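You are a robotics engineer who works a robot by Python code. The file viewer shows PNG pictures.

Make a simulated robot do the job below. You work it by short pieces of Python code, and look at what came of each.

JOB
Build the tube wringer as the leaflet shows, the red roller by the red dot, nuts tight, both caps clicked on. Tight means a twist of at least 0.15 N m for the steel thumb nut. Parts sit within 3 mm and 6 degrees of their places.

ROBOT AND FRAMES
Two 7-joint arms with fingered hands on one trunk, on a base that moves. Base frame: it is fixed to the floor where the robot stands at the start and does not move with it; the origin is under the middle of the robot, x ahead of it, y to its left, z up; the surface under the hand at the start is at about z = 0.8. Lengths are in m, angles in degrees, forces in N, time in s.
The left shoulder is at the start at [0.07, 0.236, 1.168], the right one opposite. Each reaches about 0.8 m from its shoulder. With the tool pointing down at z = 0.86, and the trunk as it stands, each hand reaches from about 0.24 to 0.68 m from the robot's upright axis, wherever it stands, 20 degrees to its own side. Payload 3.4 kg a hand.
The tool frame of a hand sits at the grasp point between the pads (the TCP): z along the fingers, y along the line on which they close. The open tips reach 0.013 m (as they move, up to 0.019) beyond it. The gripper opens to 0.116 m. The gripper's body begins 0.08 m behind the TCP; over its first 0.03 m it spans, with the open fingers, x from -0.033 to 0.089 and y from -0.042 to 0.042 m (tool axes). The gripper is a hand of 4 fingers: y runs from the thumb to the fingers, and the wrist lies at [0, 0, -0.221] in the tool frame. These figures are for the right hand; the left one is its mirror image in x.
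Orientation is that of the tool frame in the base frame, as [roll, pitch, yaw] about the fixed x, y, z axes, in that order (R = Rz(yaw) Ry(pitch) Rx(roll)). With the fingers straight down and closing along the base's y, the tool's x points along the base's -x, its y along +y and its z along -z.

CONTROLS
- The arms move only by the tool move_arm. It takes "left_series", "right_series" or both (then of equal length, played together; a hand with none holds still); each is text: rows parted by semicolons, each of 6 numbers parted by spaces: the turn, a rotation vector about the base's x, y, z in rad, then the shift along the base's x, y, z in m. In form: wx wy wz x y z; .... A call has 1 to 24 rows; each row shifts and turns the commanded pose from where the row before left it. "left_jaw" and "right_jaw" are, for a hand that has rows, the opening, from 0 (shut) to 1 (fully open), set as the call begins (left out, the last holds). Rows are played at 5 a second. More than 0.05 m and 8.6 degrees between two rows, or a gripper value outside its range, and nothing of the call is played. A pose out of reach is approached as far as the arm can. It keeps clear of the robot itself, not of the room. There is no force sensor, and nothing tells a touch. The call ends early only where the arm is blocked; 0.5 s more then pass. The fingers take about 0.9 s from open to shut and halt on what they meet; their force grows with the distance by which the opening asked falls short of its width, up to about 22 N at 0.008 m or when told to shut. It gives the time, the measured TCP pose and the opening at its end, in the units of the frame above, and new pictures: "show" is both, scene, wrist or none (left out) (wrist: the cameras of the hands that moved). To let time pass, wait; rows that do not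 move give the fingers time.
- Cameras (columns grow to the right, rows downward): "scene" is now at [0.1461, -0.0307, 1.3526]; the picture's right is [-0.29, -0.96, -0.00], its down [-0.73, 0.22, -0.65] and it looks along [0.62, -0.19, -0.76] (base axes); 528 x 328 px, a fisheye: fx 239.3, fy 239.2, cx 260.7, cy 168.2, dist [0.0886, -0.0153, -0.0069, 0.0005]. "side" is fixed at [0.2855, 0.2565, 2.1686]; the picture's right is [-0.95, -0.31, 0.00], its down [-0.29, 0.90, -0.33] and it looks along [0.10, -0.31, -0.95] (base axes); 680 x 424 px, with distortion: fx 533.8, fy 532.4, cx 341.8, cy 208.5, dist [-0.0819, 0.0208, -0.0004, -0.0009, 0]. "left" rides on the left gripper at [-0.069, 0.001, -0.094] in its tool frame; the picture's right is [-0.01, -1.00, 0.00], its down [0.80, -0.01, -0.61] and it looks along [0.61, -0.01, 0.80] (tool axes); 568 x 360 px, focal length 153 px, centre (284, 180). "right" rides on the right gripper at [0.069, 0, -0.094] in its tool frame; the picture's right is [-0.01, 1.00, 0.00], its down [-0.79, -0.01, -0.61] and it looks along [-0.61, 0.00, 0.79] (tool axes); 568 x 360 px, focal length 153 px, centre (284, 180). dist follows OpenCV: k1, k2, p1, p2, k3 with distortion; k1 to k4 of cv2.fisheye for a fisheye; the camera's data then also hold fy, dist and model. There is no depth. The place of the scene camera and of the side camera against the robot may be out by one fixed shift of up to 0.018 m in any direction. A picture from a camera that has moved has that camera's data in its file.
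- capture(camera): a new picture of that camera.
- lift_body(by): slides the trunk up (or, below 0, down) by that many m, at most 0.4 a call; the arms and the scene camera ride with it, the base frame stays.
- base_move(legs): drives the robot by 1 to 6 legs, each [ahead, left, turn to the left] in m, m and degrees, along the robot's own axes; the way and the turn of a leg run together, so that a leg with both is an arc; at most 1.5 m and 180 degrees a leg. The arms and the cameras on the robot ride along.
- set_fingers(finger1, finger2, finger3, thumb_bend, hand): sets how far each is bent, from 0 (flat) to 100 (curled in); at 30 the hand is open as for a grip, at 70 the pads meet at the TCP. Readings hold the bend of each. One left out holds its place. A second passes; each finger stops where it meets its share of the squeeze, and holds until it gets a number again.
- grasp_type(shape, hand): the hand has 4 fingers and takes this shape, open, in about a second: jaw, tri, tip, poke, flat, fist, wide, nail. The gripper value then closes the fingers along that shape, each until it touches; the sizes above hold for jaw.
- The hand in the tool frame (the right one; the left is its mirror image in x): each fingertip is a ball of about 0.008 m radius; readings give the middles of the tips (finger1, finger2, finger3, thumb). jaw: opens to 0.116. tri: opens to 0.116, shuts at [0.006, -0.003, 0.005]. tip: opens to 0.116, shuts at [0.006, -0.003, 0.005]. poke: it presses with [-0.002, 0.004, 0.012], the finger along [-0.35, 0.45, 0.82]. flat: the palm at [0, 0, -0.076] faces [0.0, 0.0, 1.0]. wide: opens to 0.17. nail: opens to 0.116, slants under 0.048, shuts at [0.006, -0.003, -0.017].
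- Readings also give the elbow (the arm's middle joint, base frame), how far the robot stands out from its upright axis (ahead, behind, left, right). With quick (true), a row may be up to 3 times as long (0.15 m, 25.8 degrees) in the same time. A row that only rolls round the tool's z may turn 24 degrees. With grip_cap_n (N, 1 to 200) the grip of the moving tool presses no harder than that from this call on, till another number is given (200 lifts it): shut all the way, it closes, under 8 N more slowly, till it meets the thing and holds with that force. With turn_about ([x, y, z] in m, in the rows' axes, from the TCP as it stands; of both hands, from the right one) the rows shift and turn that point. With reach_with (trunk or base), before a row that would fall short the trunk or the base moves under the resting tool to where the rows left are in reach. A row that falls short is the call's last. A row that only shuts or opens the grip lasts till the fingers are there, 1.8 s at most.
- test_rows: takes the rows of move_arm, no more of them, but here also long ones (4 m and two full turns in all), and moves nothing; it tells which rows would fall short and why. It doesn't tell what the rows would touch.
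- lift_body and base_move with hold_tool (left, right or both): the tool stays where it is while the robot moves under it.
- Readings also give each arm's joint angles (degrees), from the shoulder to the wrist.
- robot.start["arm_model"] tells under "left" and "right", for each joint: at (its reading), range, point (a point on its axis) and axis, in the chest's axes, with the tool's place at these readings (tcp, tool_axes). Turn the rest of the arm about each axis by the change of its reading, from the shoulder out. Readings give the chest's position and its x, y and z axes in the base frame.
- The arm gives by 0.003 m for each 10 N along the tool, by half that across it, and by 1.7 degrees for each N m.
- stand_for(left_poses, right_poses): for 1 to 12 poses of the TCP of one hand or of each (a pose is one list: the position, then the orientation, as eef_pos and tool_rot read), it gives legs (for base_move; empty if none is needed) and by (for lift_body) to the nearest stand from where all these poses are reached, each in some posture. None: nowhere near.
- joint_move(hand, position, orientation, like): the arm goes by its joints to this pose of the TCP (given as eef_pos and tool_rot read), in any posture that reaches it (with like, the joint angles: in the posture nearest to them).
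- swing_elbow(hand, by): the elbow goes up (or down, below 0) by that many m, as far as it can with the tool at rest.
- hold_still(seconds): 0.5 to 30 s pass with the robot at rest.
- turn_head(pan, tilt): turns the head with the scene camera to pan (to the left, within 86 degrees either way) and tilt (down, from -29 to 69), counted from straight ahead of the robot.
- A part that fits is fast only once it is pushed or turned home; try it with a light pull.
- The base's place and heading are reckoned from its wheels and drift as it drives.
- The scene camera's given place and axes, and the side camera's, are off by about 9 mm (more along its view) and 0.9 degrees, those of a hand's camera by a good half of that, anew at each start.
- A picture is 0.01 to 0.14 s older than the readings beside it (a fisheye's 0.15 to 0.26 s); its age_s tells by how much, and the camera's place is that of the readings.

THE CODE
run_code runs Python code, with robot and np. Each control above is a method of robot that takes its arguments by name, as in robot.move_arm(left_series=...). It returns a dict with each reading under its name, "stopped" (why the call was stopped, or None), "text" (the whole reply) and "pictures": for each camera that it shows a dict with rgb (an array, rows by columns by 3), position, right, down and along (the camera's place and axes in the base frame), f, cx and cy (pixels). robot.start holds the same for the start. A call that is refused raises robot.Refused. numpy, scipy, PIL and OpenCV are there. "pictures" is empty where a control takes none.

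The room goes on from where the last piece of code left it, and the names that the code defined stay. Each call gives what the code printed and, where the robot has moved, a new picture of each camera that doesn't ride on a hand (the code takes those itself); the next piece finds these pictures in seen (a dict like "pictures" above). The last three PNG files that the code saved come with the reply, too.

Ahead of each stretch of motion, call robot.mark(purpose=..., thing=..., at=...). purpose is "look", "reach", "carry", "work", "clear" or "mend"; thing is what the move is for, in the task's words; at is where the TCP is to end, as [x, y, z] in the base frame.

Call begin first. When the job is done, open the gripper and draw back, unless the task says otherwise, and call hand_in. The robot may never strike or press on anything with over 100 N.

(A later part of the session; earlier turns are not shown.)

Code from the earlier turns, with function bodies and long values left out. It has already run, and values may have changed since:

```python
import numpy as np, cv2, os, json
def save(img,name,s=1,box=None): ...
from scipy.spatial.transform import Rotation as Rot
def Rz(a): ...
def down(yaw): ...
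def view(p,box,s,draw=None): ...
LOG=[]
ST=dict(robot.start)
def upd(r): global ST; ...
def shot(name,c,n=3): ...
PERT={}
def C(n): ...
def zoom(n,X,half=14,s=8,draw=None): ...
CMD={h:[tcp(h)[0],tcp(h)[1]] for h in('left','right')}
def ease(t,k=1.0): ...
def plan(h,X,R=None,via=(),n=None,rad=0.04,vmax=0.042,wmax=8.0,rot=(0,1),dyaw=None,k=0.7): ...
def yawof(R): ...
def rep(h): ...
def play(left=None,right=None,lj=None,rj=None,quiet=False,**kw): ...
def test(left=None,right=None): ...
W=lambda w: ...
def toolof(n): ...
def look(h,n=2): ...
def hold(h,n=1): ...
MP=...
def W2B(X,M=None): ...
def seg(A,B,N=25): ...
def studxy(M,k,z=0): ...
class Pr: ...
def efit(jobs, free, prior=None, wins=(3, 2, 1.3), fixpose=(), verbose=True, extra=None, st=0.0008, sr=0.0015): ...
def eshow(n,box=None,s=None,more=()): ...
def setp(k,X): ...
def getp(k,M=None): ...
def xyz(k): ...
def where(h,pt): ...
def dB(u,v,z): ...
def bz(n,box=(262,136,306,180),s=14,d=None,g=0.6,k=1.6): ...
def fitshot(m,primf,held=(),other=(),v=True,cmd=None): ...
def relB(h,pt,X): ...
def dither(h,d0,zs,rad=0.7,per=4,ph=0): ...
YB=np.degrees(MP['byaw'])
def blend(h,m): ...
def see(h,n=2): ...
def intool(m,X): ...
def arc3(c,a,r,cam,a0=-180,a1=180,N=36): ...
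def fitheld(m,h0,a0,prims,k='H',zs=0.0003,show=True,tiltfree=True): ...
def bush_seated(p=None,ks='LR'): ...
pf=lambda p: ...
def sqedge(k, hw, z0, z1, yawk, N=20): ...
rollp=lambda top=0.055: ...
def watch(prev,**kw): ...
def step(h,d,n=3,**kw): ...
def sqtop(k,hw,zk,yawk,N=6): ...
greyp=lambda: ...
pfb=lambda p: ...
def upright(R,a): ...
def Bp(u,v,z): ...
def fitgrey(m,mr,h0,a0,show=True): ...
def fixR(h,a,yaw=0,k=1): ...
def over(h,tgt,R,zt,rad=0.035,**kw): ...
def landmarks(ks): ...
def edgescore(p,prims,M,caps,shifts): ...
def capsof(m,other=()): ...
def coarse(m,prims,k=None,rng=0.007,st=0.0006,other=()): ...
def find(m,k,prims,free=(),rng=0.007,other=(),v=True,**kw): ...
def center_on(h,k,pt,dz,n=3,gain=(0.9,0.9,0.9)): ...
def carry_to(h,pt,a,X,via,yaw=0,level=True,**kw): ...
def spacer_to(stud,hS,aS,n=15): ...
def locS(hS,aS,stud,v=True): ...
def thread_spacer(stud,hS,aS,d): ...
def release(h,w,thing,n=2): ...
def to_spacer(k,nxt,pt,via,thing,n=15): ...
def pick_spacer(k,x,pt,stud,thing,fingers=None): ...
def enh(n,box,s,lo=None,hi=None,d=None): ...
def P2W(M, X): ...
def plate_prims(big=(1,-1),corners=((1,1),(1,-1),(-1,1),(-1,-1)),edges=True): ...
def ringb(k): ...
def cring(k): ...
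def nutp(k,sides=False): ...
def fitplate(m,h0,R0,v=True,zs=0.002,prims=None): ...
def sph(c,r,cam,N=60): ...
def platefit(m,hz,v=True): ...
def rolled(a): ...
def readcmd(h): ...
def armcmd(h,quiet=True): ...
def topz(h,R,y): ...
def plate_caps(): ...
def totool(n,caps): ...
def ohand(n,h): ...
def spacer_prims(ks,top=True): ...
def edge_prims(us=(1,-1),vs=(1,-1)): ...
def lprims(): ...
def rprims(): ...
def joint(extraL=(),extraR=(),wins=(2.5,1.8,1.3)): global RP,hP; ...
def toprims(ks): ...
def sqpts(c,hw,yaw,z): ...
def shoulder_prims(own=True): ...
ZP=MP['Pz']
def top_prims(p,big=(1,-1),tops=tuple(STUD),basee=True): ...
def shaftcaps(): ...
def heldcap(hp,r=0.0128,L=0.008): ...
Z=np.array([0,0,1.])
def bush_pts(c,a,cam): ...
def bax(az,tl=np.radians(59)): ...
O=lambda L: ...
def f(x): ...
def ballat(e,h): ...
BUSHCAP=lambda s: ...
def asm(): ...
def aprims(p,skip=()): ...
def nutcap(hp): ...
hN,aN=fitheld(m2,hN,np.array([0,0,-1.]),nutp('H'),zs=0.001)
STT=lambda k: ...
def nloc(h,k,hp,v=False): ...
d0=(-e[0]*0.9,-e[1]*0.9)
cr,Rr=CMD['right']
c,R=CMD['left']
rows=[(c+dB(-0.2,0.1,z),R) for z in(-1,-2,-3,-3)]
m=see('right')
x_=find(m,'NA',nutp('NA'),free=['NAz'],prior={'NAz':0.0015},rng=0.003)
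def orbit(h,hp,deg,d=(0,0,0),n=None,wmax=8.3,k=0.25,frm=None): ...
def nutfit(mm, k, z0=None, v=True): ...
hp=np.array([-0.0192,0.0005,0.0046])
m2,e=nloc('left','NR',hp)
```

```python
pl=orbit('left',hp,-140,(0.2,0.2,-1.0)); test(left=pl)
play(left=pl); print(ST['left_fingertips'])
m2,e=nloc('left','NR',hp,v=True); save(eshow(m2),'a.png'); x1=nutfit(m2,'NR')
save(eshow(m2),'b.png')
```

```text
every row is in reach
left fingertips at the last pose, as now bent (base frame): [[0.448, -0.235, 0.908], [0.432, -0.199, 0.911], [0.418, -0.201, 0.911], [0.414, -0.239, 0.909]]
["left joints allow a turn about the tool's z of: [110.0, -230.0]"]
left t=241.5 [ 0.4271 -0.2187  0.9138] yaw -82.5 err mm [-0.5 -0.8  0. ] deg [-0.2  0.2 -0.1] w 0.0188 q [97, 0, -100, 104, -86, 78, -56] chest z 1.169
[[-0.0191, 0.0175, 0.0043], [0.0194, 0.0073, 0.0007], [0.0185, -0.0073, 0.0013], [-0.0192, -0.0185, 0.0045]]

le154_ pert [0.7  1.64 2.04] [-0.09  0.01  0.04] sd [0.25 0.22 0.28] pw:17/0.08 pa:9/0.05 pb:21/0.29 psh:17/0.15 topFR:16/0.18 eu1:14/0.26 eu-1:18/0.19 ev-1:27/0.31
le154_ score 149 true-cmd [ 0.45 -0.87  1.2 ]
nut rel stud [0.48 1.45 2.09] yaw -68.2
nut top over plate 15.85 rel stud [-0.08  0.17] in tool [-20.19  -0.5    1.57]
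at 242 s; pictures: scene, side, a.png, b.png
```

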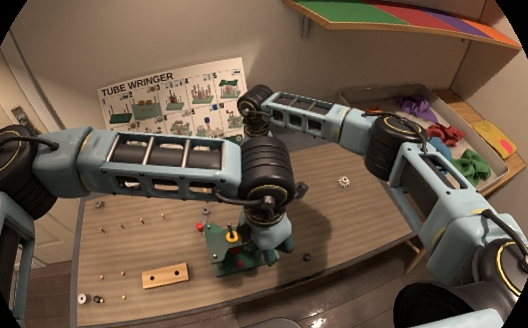

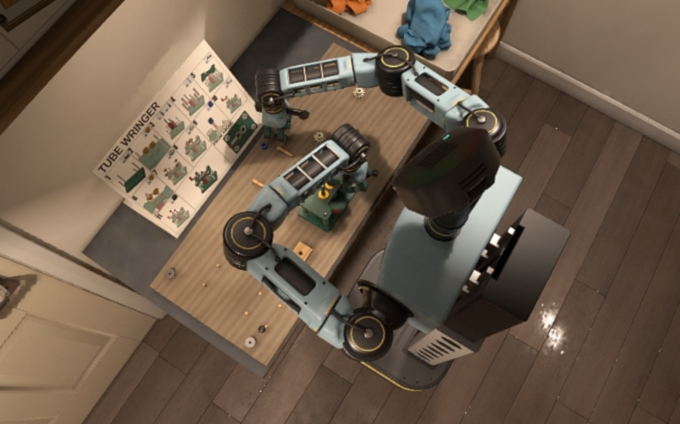

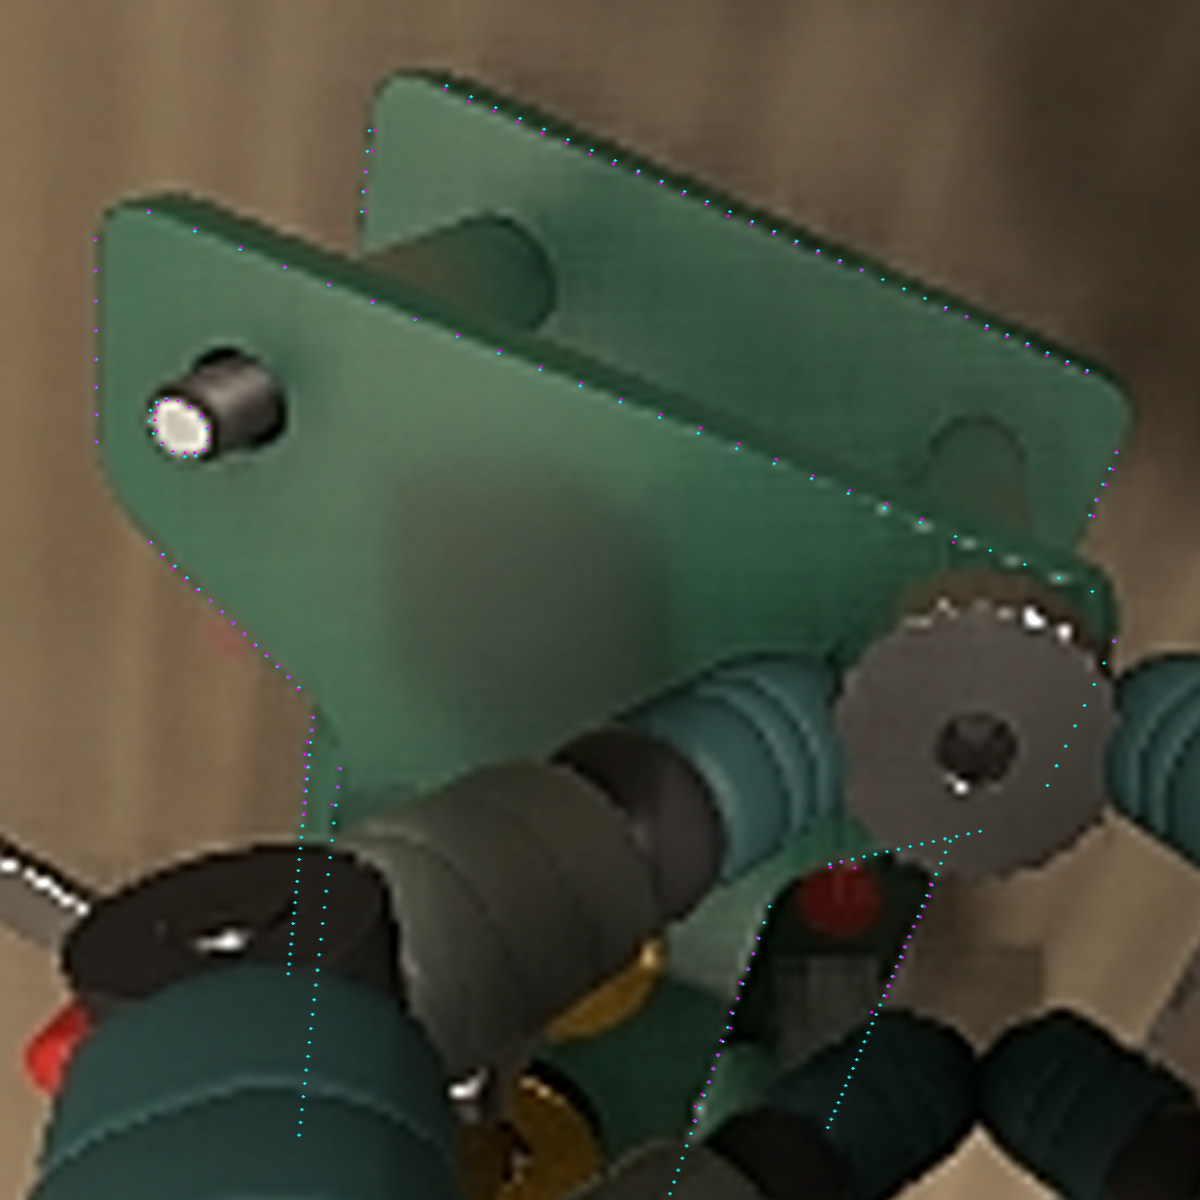

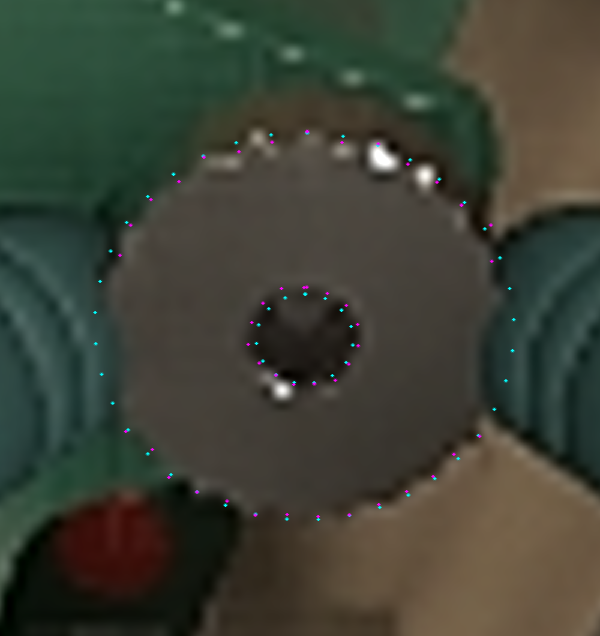

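```python
shot('n154b','left',8); PERT['n154b']=np.zeros(6); PERT['n154b']=np.r_[toolof(m2)[0]-toolof('n154b')[0],PERT[m2][3:]]
ims=[]
for n in['le148_','le150_','le152_','le153_','n154b']:
    p=C(n); Y=p['rgb'][138:158,270:292].astype(float); Yg=Y.mean(2); lo,hi=np.percentile(Yg,[1,80])
    im=np.clip((Y-lo)/(hi-lo)*200,0,255).astype(np.uint8); ims.append(cv2.resize(im,None,fx=18,fy=18,interpolation=cv2.INTER_CUBIC))
    print(n,(W2B(toolof(n)[0])*1000).round(2), np.round(Yg[:,9:12].mean(1),0)[3:17])
save(np.vstack([np.hstack(ims[:3]),np.hstack(ims[3:]+[ims[0]*0])]),'a.png')
shot('sc242','scene',6); save(zoom('sc242',STT('NR'),22,22),'b.png')
```

```text
le148_ [-13.11 -64.03  98.21] [26. 24. 18. 62. 59. 23. 21. 19. 15. 12. 13. 20. 23. 22.]
le150_ [-13.74 -63.72  94.17] [25. 24. 27.  5.  6. 19. 29. 24. 18. 14. 17. 22. 23. 23.]
le152_ [-13.72 -63.2   91.84] [25. 24. 24. 28.  6.  7. 10. 21. 17. 12. 14. 17. 22. 22.]
le153_ [-38.8  -76.72  91.24] [78. 19. 27. 28. 28.  6.  7. 20. 26. 20. 18. 17. 23. 26.]
n154b [-40.07 -39.01  90.49] [ 68.  68.  69.  71.  47.  54.  52.  39.  32.  28.  27.  20. 124.  56.]
at 242 s; pictures: a.png, b.png
```

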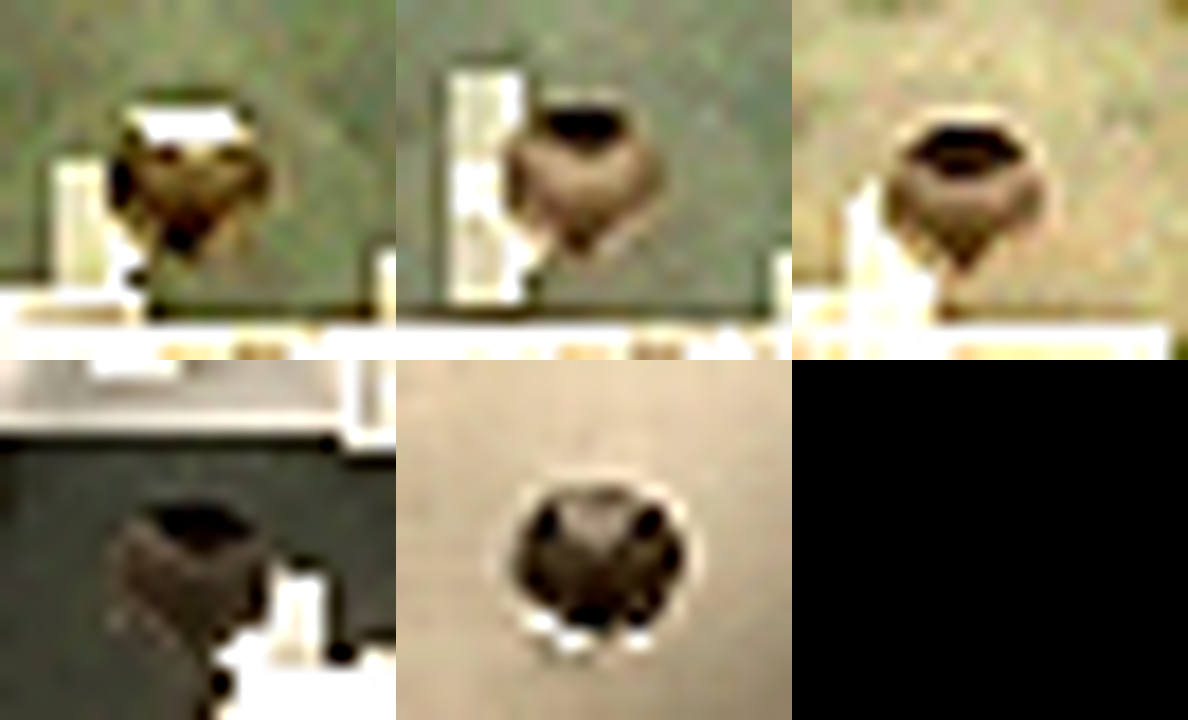

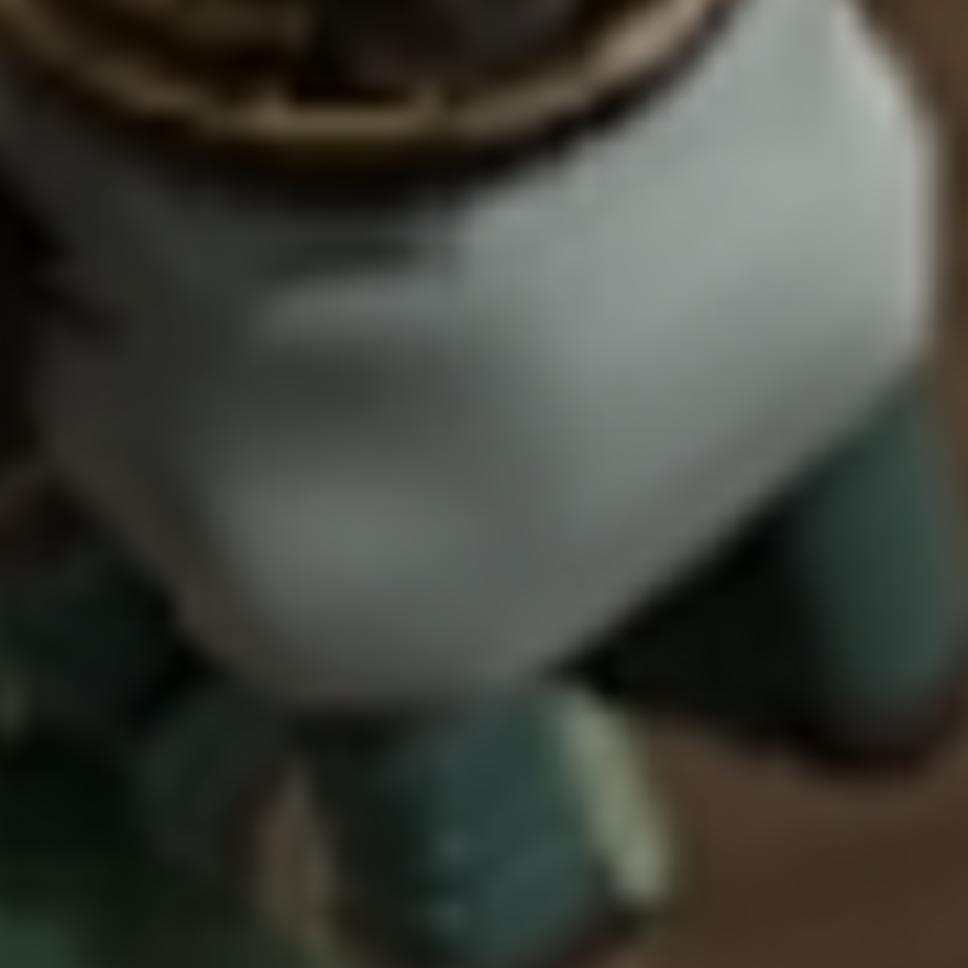

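```python
def spin(h,hp,deg,jaw=None,wmax=18,k=0.4,d=(0,0,0),pre=0,**kw):
    c,R=CMD[h]; ax=-R[:,2]; n=int(np.ceil(abs(deg)*(1+0.5*k)/wmax)); s=[ease(i/n,k) for i in range(n+1)]
    D=dB(*d); rows=['0 0 0 0 0 0']*pre+[' '.join('%.6f'%v for v in np.r_[ax*np.radians(deg*(b-a)),D*(b-a)]) for a,b in zip(s,s[1:])]
    a={h+'_series':'; '.join(rows),'turn_about':(R@hp).tolist()}; a.update(kw)
    if jaw is not None: a[h+'_jaw']=W(jaw)
    r=upd(robot.move_arm(**a)); LOG.append((a,r['text']))
    Rn=Rot.from_rotvec(ax*np.radians(deg)).as_matrix()@R; CMD[h]=[c+R@hp+D-Rn@hp,Rn]
    extra=[l for l in r['text'].split('\n') if not l.startswith(('time','left','right_','right j','trunk','robot x','stands','chest','head'))]
    if extra: print(extra)
    rep(h); return r
robot.mark(purpose='work',thing='thumb nut',at=CMD['left'][0].tolist())
try:
    spin('left',hp,230,jaw=0.034,pre=1)
    m2,e=nloc('left','NR',hp); x1=nutfit(m2,'NR'); save(eshow(m2),'b.png'); print(armcmd('left'),CMD['left'][0])
except robot.Refused as ex: print('refused',ex)
```

```text
refused row 2 steps farther than a row can; nothing moved
at 242 s; pictures: scene, side
```

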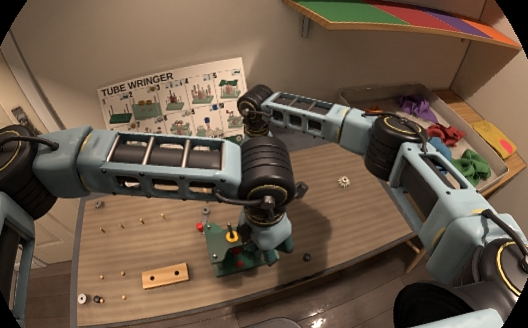

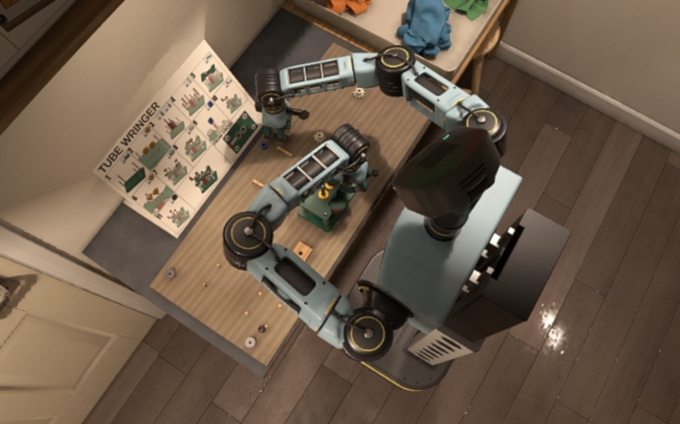

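```python
pl=hold('left',1)+orbit('left',hp,230,wmax=17,k=0.5)
play(left=pl,lj=W(0.034),quick=True)
m2,e=nloc('left','NR',hp); x1=nutfit(m2,'NR'); save(eshow(m2),'b.png'); print(armcmd('left'),CMD['left'][0])
```

```text
["left joints allow a turn about the tool's z of: [340.0, -10.0]"]
left t=246.3 [ 0.4471 -0.2467  0.9125] yaw 147.6 err mm [ 0.   0.  -1.3] deg [0.3 0.1 0. ] w 0.0345 q [107, -7, -109, 94, -73, 69, 167] chest z 1.1674
le155_ score 225 true-cmd [ 0.37 -1.12 -1.35]
nut rel stud [ 0.52  1.29 -0.4 ] yaw 161.9
nut top over plate 14.78 rel stud [ 0.22 -0.01] in tool [-19.12   1.83   0.16]
[ 0.4476 -0.2473  0.9119] [ 0.4471 -0.2467  0.9138]
at 246 s; pictures: scene, side, b.png
```

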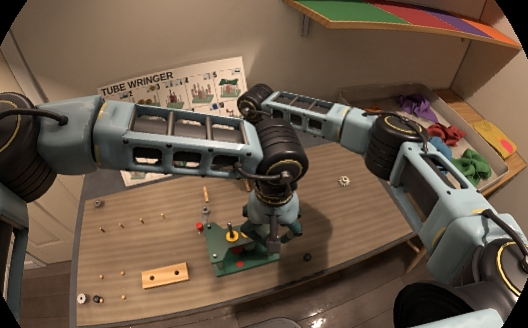

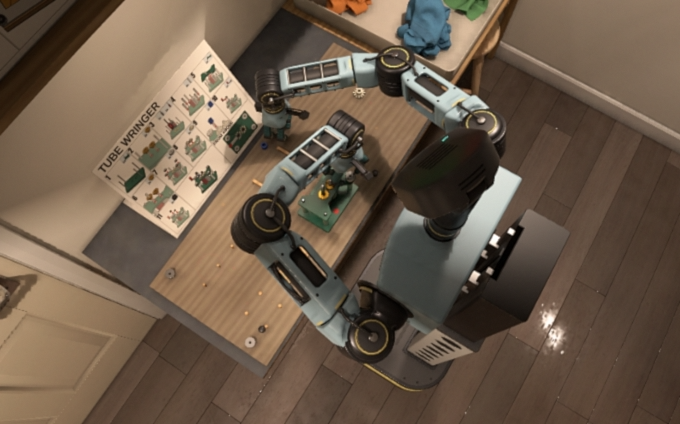

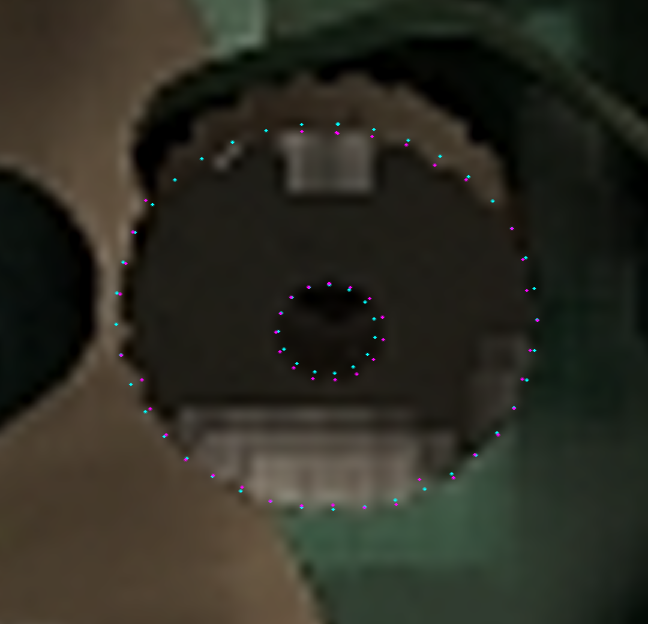

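```python
pl=hold('left',1)+[(CMD['left'][0]+dB(-0.2,-0.7,0.5),CMD['left'][1])]
pl+=orbit('left',hp,-230,(0,0,-0.5),wmax=12.5,k=0.25,frm=pl[-1]); print(len(pl))
c=CMD['right'][0]; tw=Bp(0.015,-0.205,0.865)
pr=plan('right',tw,down(YB+180),via=[c+[0,0,0.05],Bp(0.12,-0.21,0.885)],rad=0.04,n=len(pl),dyaw=160,rot=(0.2,1),k=0.5)
for i in range(0,len(pl),2): print(i,(W2B(pr[i][0])*1000).round(0),round(yawof(pr[i][1])-YB)%360, round(yawof(pl[i][1])-YB))
test(left=pl,right=pr)
```

```text
23
0 [ 226. -102.    5.] 20 162
2 [ 226. -102.   24.] 20 153
4 [ 218. -110.   43.] 22 134
6 [ 200. -129.   51.] 34 113
8 [ 179. -150.   54.] 51 90
10 [ 157. -173.   56.] 70 65
12 [ 133. -194.   58.] 91 41
14 [ 105. -206.   57.] 113 16
16 [  77. -208.   52.] 134 -7
18 [  52. -207.   48.] 153 -30
20 [  31. -206.   44.] 169 -50
22 [  15. -205.   41.] 180 -68
every row is in reach
left fingertips at the last pose, as now bent (base frame): [[0.455, -0.235, 0.908], [0.45, -0.197, 0.908], [0.401, -0.204, 0.909], [0.405, -0.241, 0.909]]
right fingertips at the last pose, as now bent (base frame): [[0.455, -0.416, 0.862], [0.418, -0.406, 0.861], [0.427, -0.372, 0.861], [0.463, -0.382, 0.861]]
at 246 s; pictures: scene, side
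```

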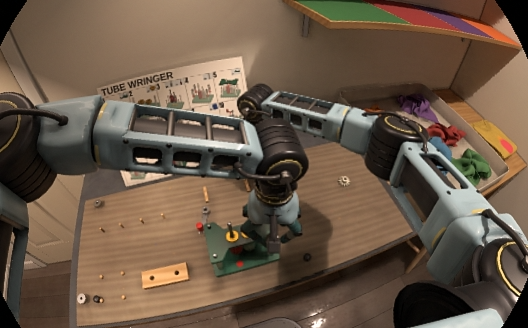

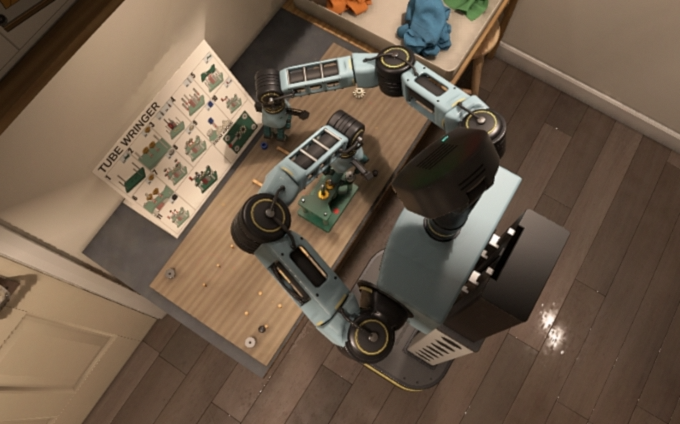

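```python
play(left=pl,right=pr,lj=W(0.016),quick=True); print(ST['left_fingertips'],ST['right_fingertips'])
m2,e=nloc('left','NR',hp); x1=nutfit(m2,'NR'); save(eshow(m2),'b.png')
m=look('right',6); blend('right',m); save(C(m)['rgb'],'a.png',2)
save(zoom(m,STT('NR'),30,16),'c.png')
```

```text
["left joints allow a turn about the tool's z of: [110.0, -230.0]", "right joints allow a turn about the tool's z of: [200.0, -140.0]"]
left t=251.5 [ 0.4281 -0.2192  0.9124] yaw -82.3 err mm [ 0.9 -0.7 -1.4] deg [-0.1  0.2  0.1] w 0.018 q [97, 0, -101, 104, -86, 77, -56] chest z 1.1711
right t=251.5 [ 0.4403 -0.3952  0.8672] yaw 165.3 err mm [ 0.3 -1.8  2.2] deg [-0.2  0.1 -0.3] w 0.0194 q [70, 74, -86, 130, -104, 82, -32] chest z 1.1711
[[-0.0193, 0.0181, 0.0046], [0.0188, 0.0053, 0.0014], [0.0189, -0.0079, 0.0012], [-0.0187, -0.0184, 0.004]] [[0.0192, 0.0171, 0.0042], [-0.0187, 0.0177, 0.0047], [-0.0194, -0.0165, 0.0054], [0.019, -0.0171, 0.0051]]
le156_ score 160 true-cmd [ 0.82 -0.7  -0.13]
nut rel stud [0.7  1.05 0.76] yaw -67.9
nut top over plate 14.90 rel stud [-0.01  0.22] in tool [-19.71  -0.48   1.19]
at 252 s; pictures: scene, side, b.png, a.png, c.png
```

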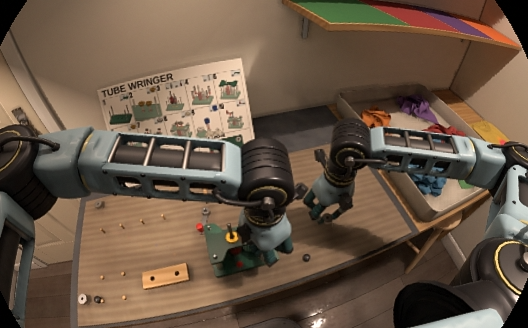

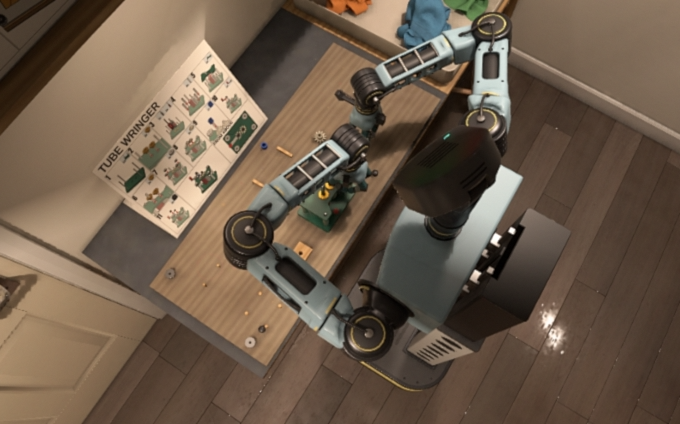

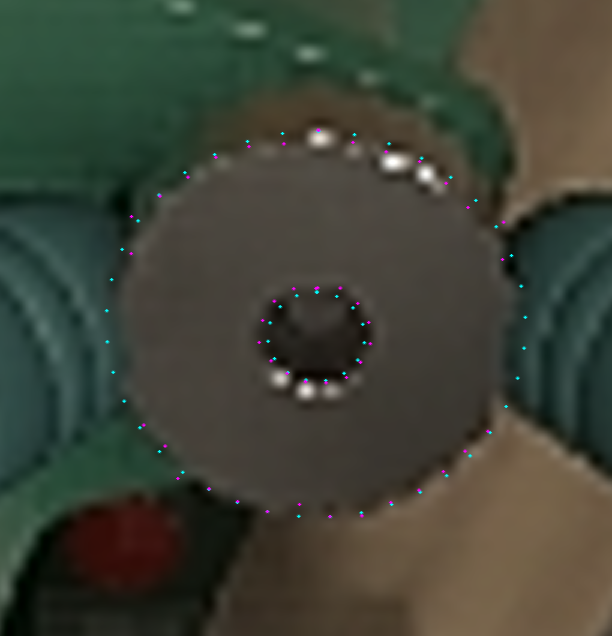

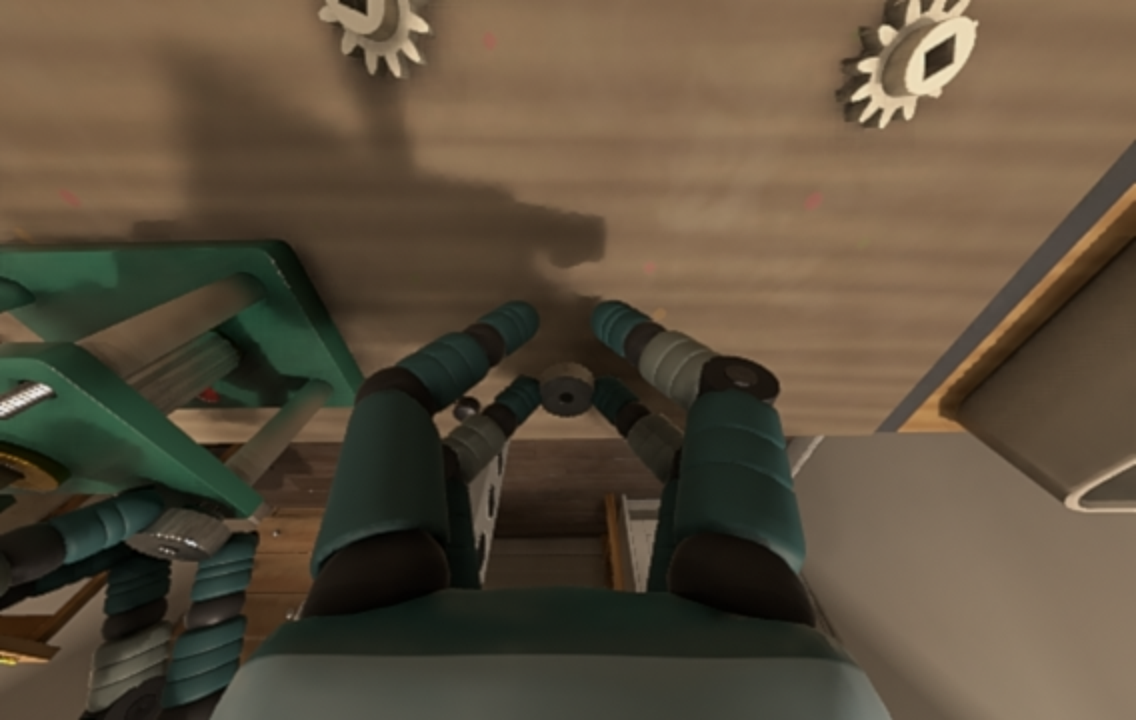

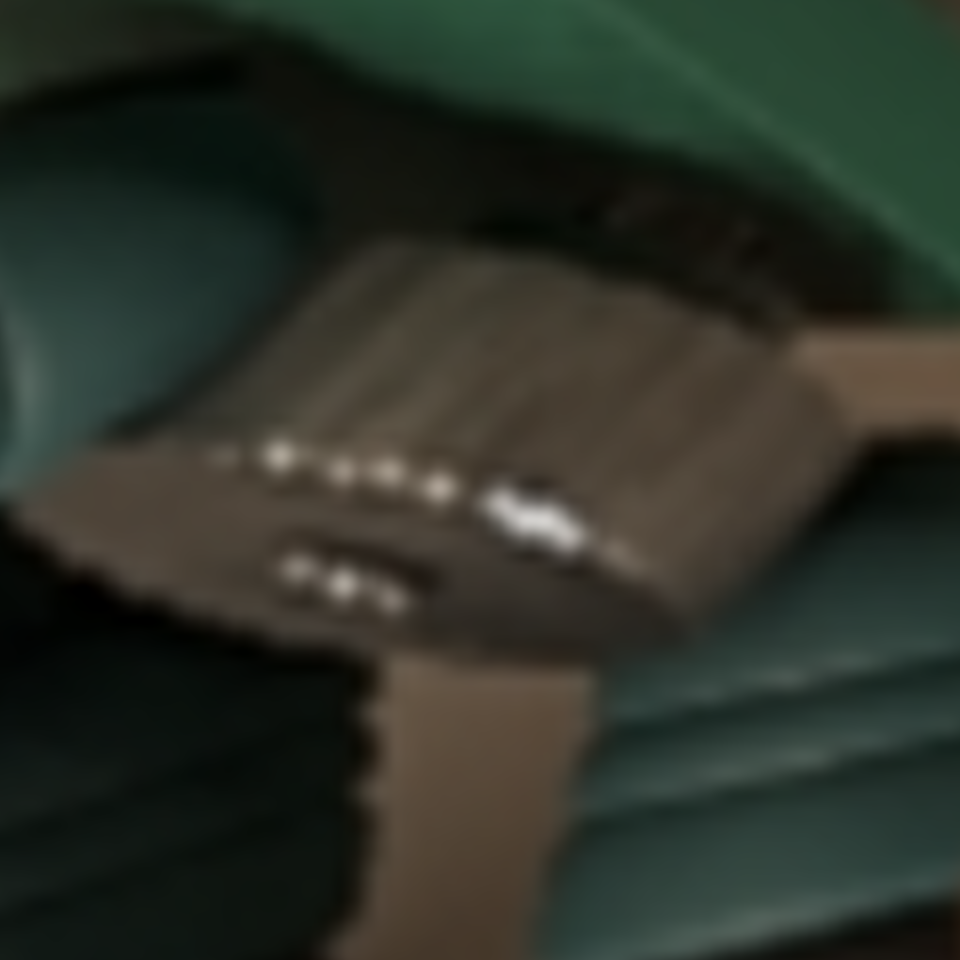

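```python
MP.update(nt=0.0149,nh=0.0105)
def sideprims(k):
    def top(M,c): return arc3(np.r_[STT(k)[:2],ZP+M['nt']],Z,0.0128,c,-75,75,30)
    def topn(M,c): return arc3(np.r_[STT(k)[:2],ZP+M['nt']],Z,0.0128,c,105,255,30)
    def bot(M,c): return arc3(np.r_[STT(k)[:2],ZP+M['nt']-M['nh']],Z,0.0128,c,105,255,30)
    return [Pr('ntop',top,own=True),Pr('nbot',bot,own=True)]
NUTS=['NR']
sc=fitshot(m,lambda p:aprims(p),(),asm()+ohand(m,'left')); save(eshow(m),'a.png')
efit({m:(sideprims('NR'),(),ohand(m,'left')[:0])},['nt','nh'],fixpose=[m],wins=(3,2,1.3))
save(eshow(m),'b.png')
p=C(m); X=seg(studxy(MP,'FR',0.073),studxy(MP,'FR',0.084),12)
save(zoom(m,studxy(MP,'FR',0.079),16,28,[(X,(0,255,255))]),'c.png')
```

```text
ri157_ pert [-0.5  -0.23  0.65] [-0.06  0.03  0.03] sd [0.36 0.38 0.25] pa:3/0.32 pb:19/0.11 pw:8/0.46 eu1:48/0.26 eu-1:43/0.10 ev1:5/0.13 ev-1:24/0.17
nt=16.30(0.05) nh=10.85(0.16)
ri157_  ntop:30/0.21 nbot:10/0.61
at 252 s; pictures: a.png, b.png, c.png
```

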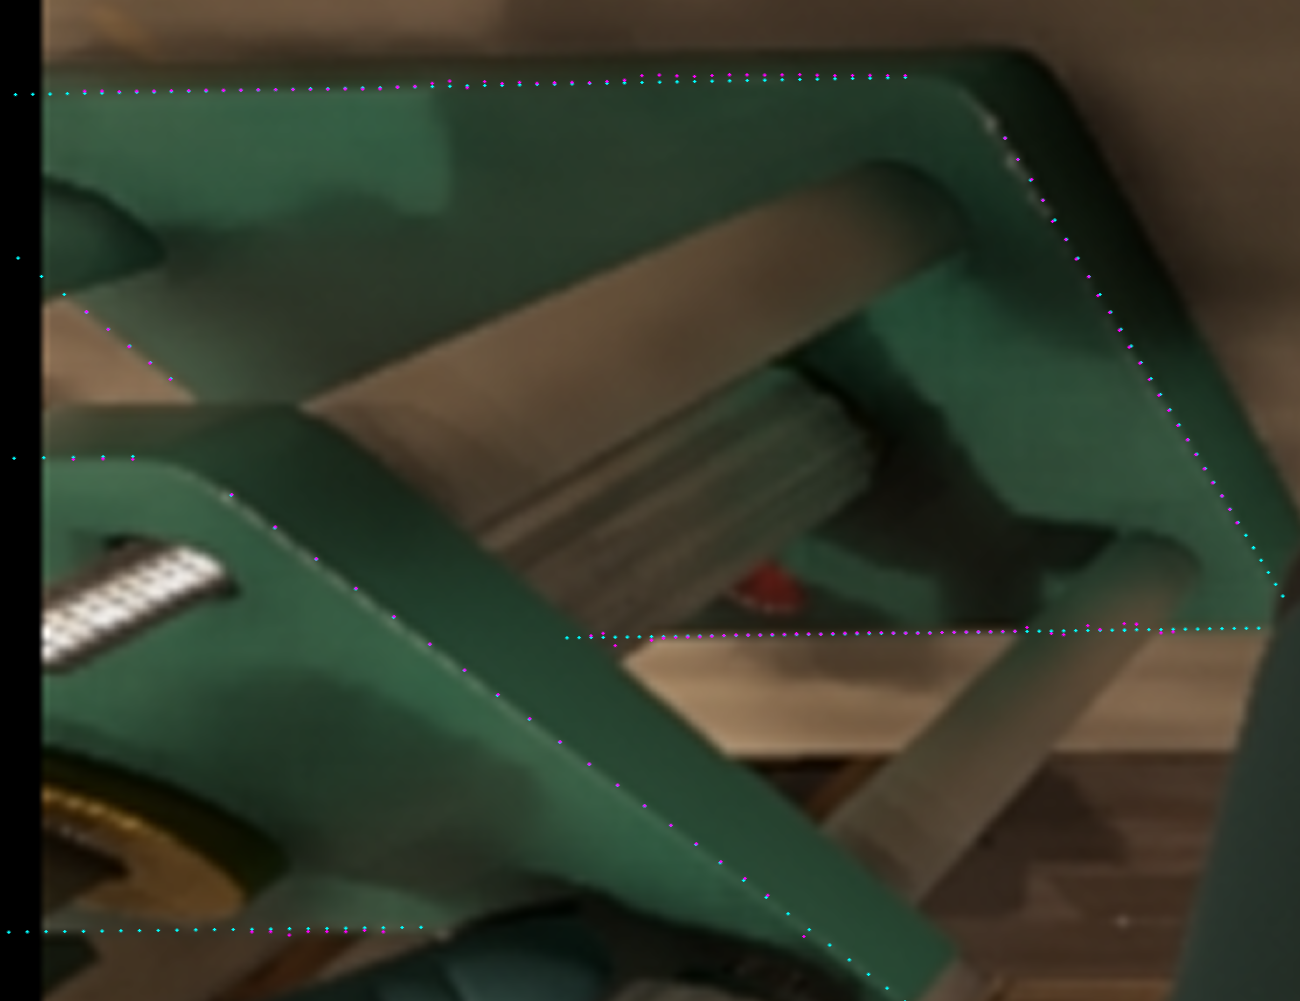

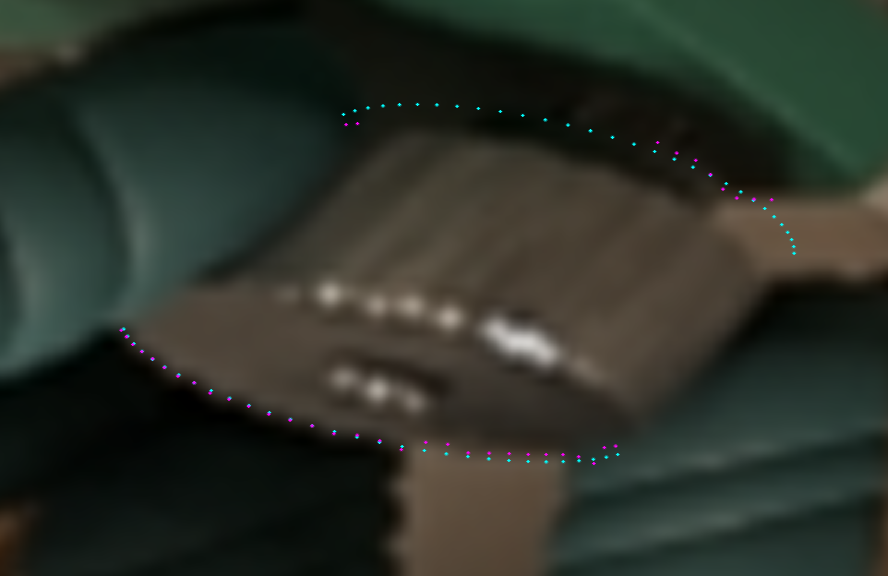

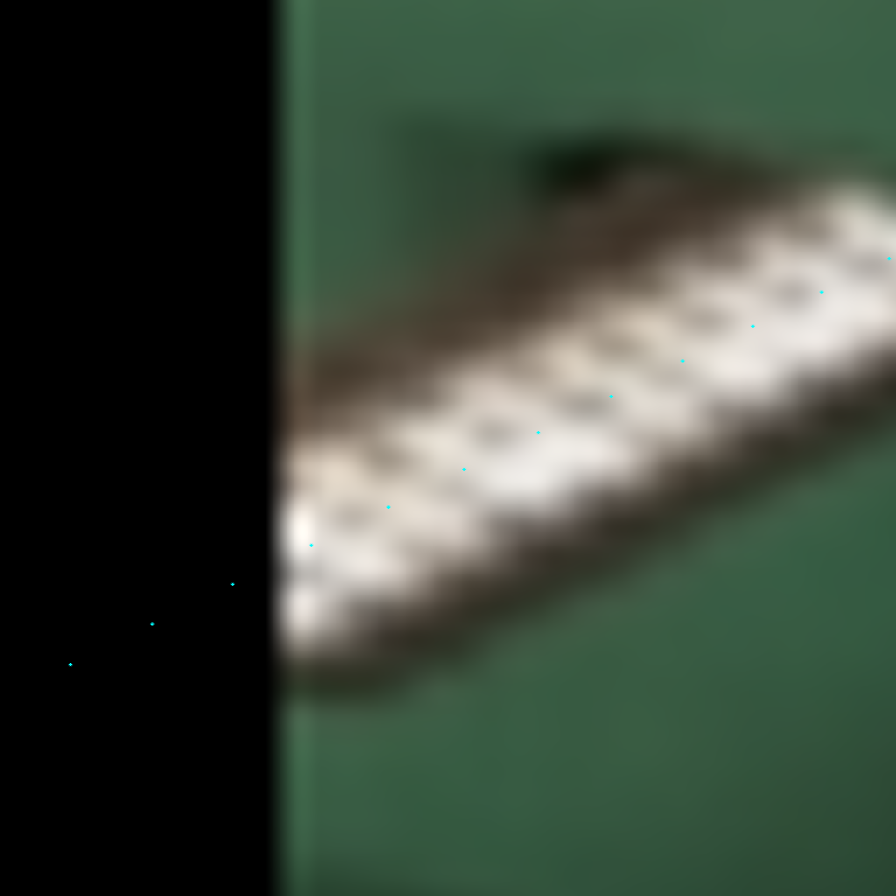

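```python
mG=m
def gauge(k='NR',show=None,hnd='left'):
    g=look('right',6); PERT[g]=np.zeros(6); PERT[g]=np.r_[toolof(mG)[0]-toolof(g)[0],PERT[mG][3:]]
    efit({g:(aprims(C(g)),(),asm()+ohand(g,hnd))},[],wins=(1.8,1.3),verbose=False,st=0.002)
    efit({g:(sideprims(k)[:1],(),ohand(g,hnd))},['nt'],fixpose=[g],wins=(3,2,1.3),verbose=False)
    print('gauge top %.2f'%(MP['nt']*1000),len(efit.D[g][0]['e']) if efit.D[g] else 0)
    if show: save(eshow(g,box=(50,235,140,290)),show)
    return g
MP['nh']=0.0097; g0=gauge()
play(left=hold('left',1)+orbit('left',hp,230,(0,0,0.3),wmax=19,k=0.5),lj=W(0.038),quick=True,quiet=True)
pl=hold('left',1); pl+=orbit('left',hp,-230,(-0.2,-0.2,-0.6),wmax=14,k=0.3)
play(left=pl,lj=W(0.016),quick=True); print(ST['left_fingertips'])
m2,e=nloc('left','NR',hp); x1=nutfit(m2,'NR')
g1=gauge(show='a.png')
save(np.vstack([view(C(g),(50,235,140,290),10) for g in(g0,g1)]),'b.png')
```

```text
gauge top 16.31 23
["left joints allow a turn about the tool's z of: [340.0, -10.0]"]
["left joints allow a turn about the tool's z of: [110.0, -230.0]"]
left t=261.5 [ 0.4279 -0.2189  0.9125] yaw -82.4 err mm [ 0.9 -0.2 -1. ] deg [0.2 0.2 0. ] w 0.0182 q [96, 0, -101, 104, -86, 78, -56] chest z 1.1714
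[[-0.0189, 0.0171, 0.0048], [0.0188, 0.0072, 0.001], [0.0188, -0.006, 0.0014], [-0.0191, -0.0184, 0.0035]]
le159_ score 158 true-cmd [ 1.25 -0.26 -0.05]
nut rel stud [0.72 1.37 0.43] yaw -68.2
nut top over plate 14.72 rel stud [-0.12  0.17] in tool [-20.01  -0.73   1.04]
gauge top 15.59 21
at 262 s; pictures: scene, side, a.png, b.png
```

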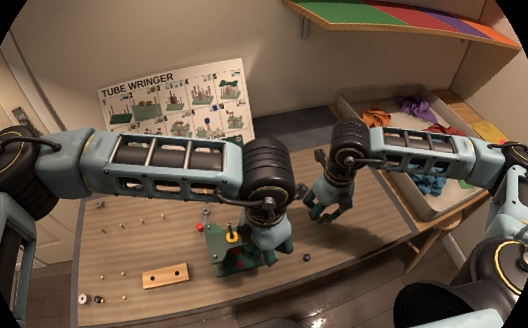

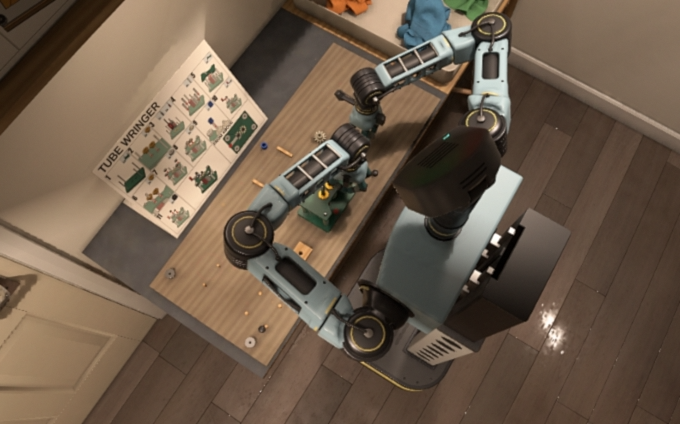

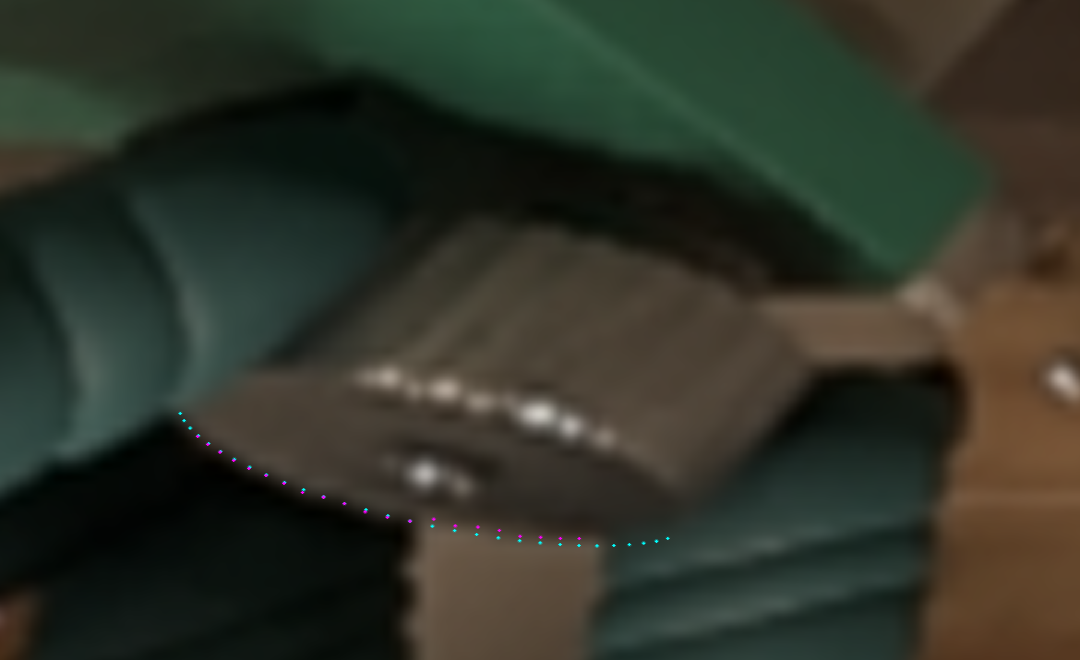

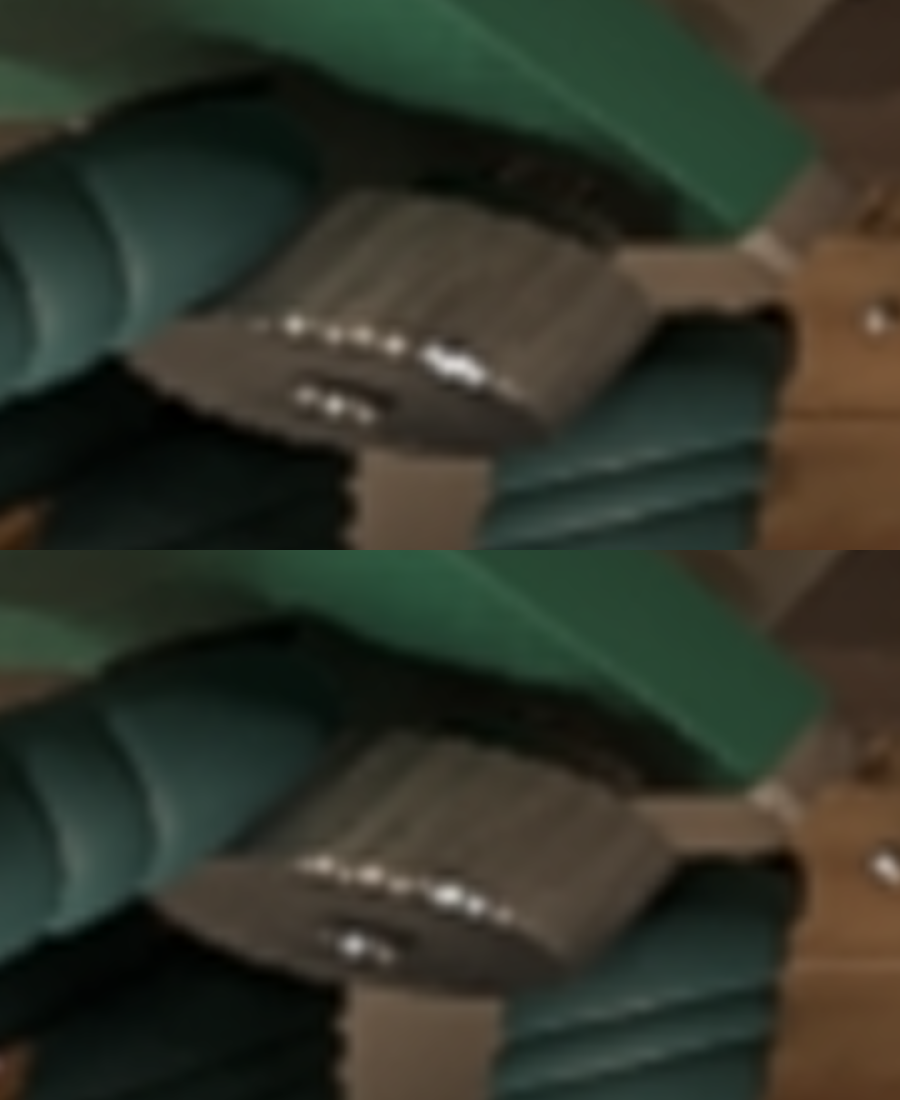

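```python
def twid(h,base,cycles,rho=19.6,g=22.0,pm=45,first=True,last=True):
    c,R=base; ey=np.r_[R[:2,1],0]; ey/=np.linalg.norm(ey); et=Rz(-90)@ey
    arc=[np.array([rho*np.sin(a),rho*np.cos(a)-g]) for a in np.radians(np.linspace(-pm,pm,5))]
    xm=arc[-1][0]; cyc=arc+[np.array([xm,0])]+[-a for a in arc]+[np.array([-xm,0])]
    S=([np.array([-xm*0.55,0]),np.array([-xm,-2.])] if first else [])+cyc*cycles+([np.array([-xm*0.45,0]),np.zeros(2)] if last else [])
    return [(c+(s[0]*et+s[1]*ey)/1000,R) for s in S]
robot.mark(purpose='work',thing='thumb nut',at=CMD['left'][0].tolist())
hp=np.array([-0.0192,0.0,0.0046])
e=relB('left',hp,STT('NR')); print(e)
play(left=hold('left',1)+orbit('left',hp,120,(-0.3,-0.3,0),wmax=17,k=0.5),lj=W(0.034),quick=True)
m2,e=nloc('left','NR',hp); x1=nutfit(m2,'NR'); save(eshow(m2),'b.png'); print('ball centre over plate',(where('left',hp)[2]-ZP)*1000)
```

```text
[0.2539 1.1882 0.431 ]
["left joints allow a turn about the tool's z of: [230.0, -110.0]"]
left t=264.8 [ 0.4158 -0.251   0.913 ] yaw 37.8 err mm [ 1.9 -1.4 -0.5] deg [ 0.1 -0.3  0.2] w 0.0355 q [100, -8, -103, 97, -82, 75, 64] chest z 1.1687
le161_ score 177 true-cmd [ 0.1  -0.95 -0.08]
nut rel stud [-0.97  0.03  0.55] yaw 52.3
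nut top over plate 13.35 rel stud [-0.17 -0.17] in tool [-19.54  -0.76   2.54]
ball centre over plate 11.280999409126636
at 265 s; pictures: scene, side, b.png
```

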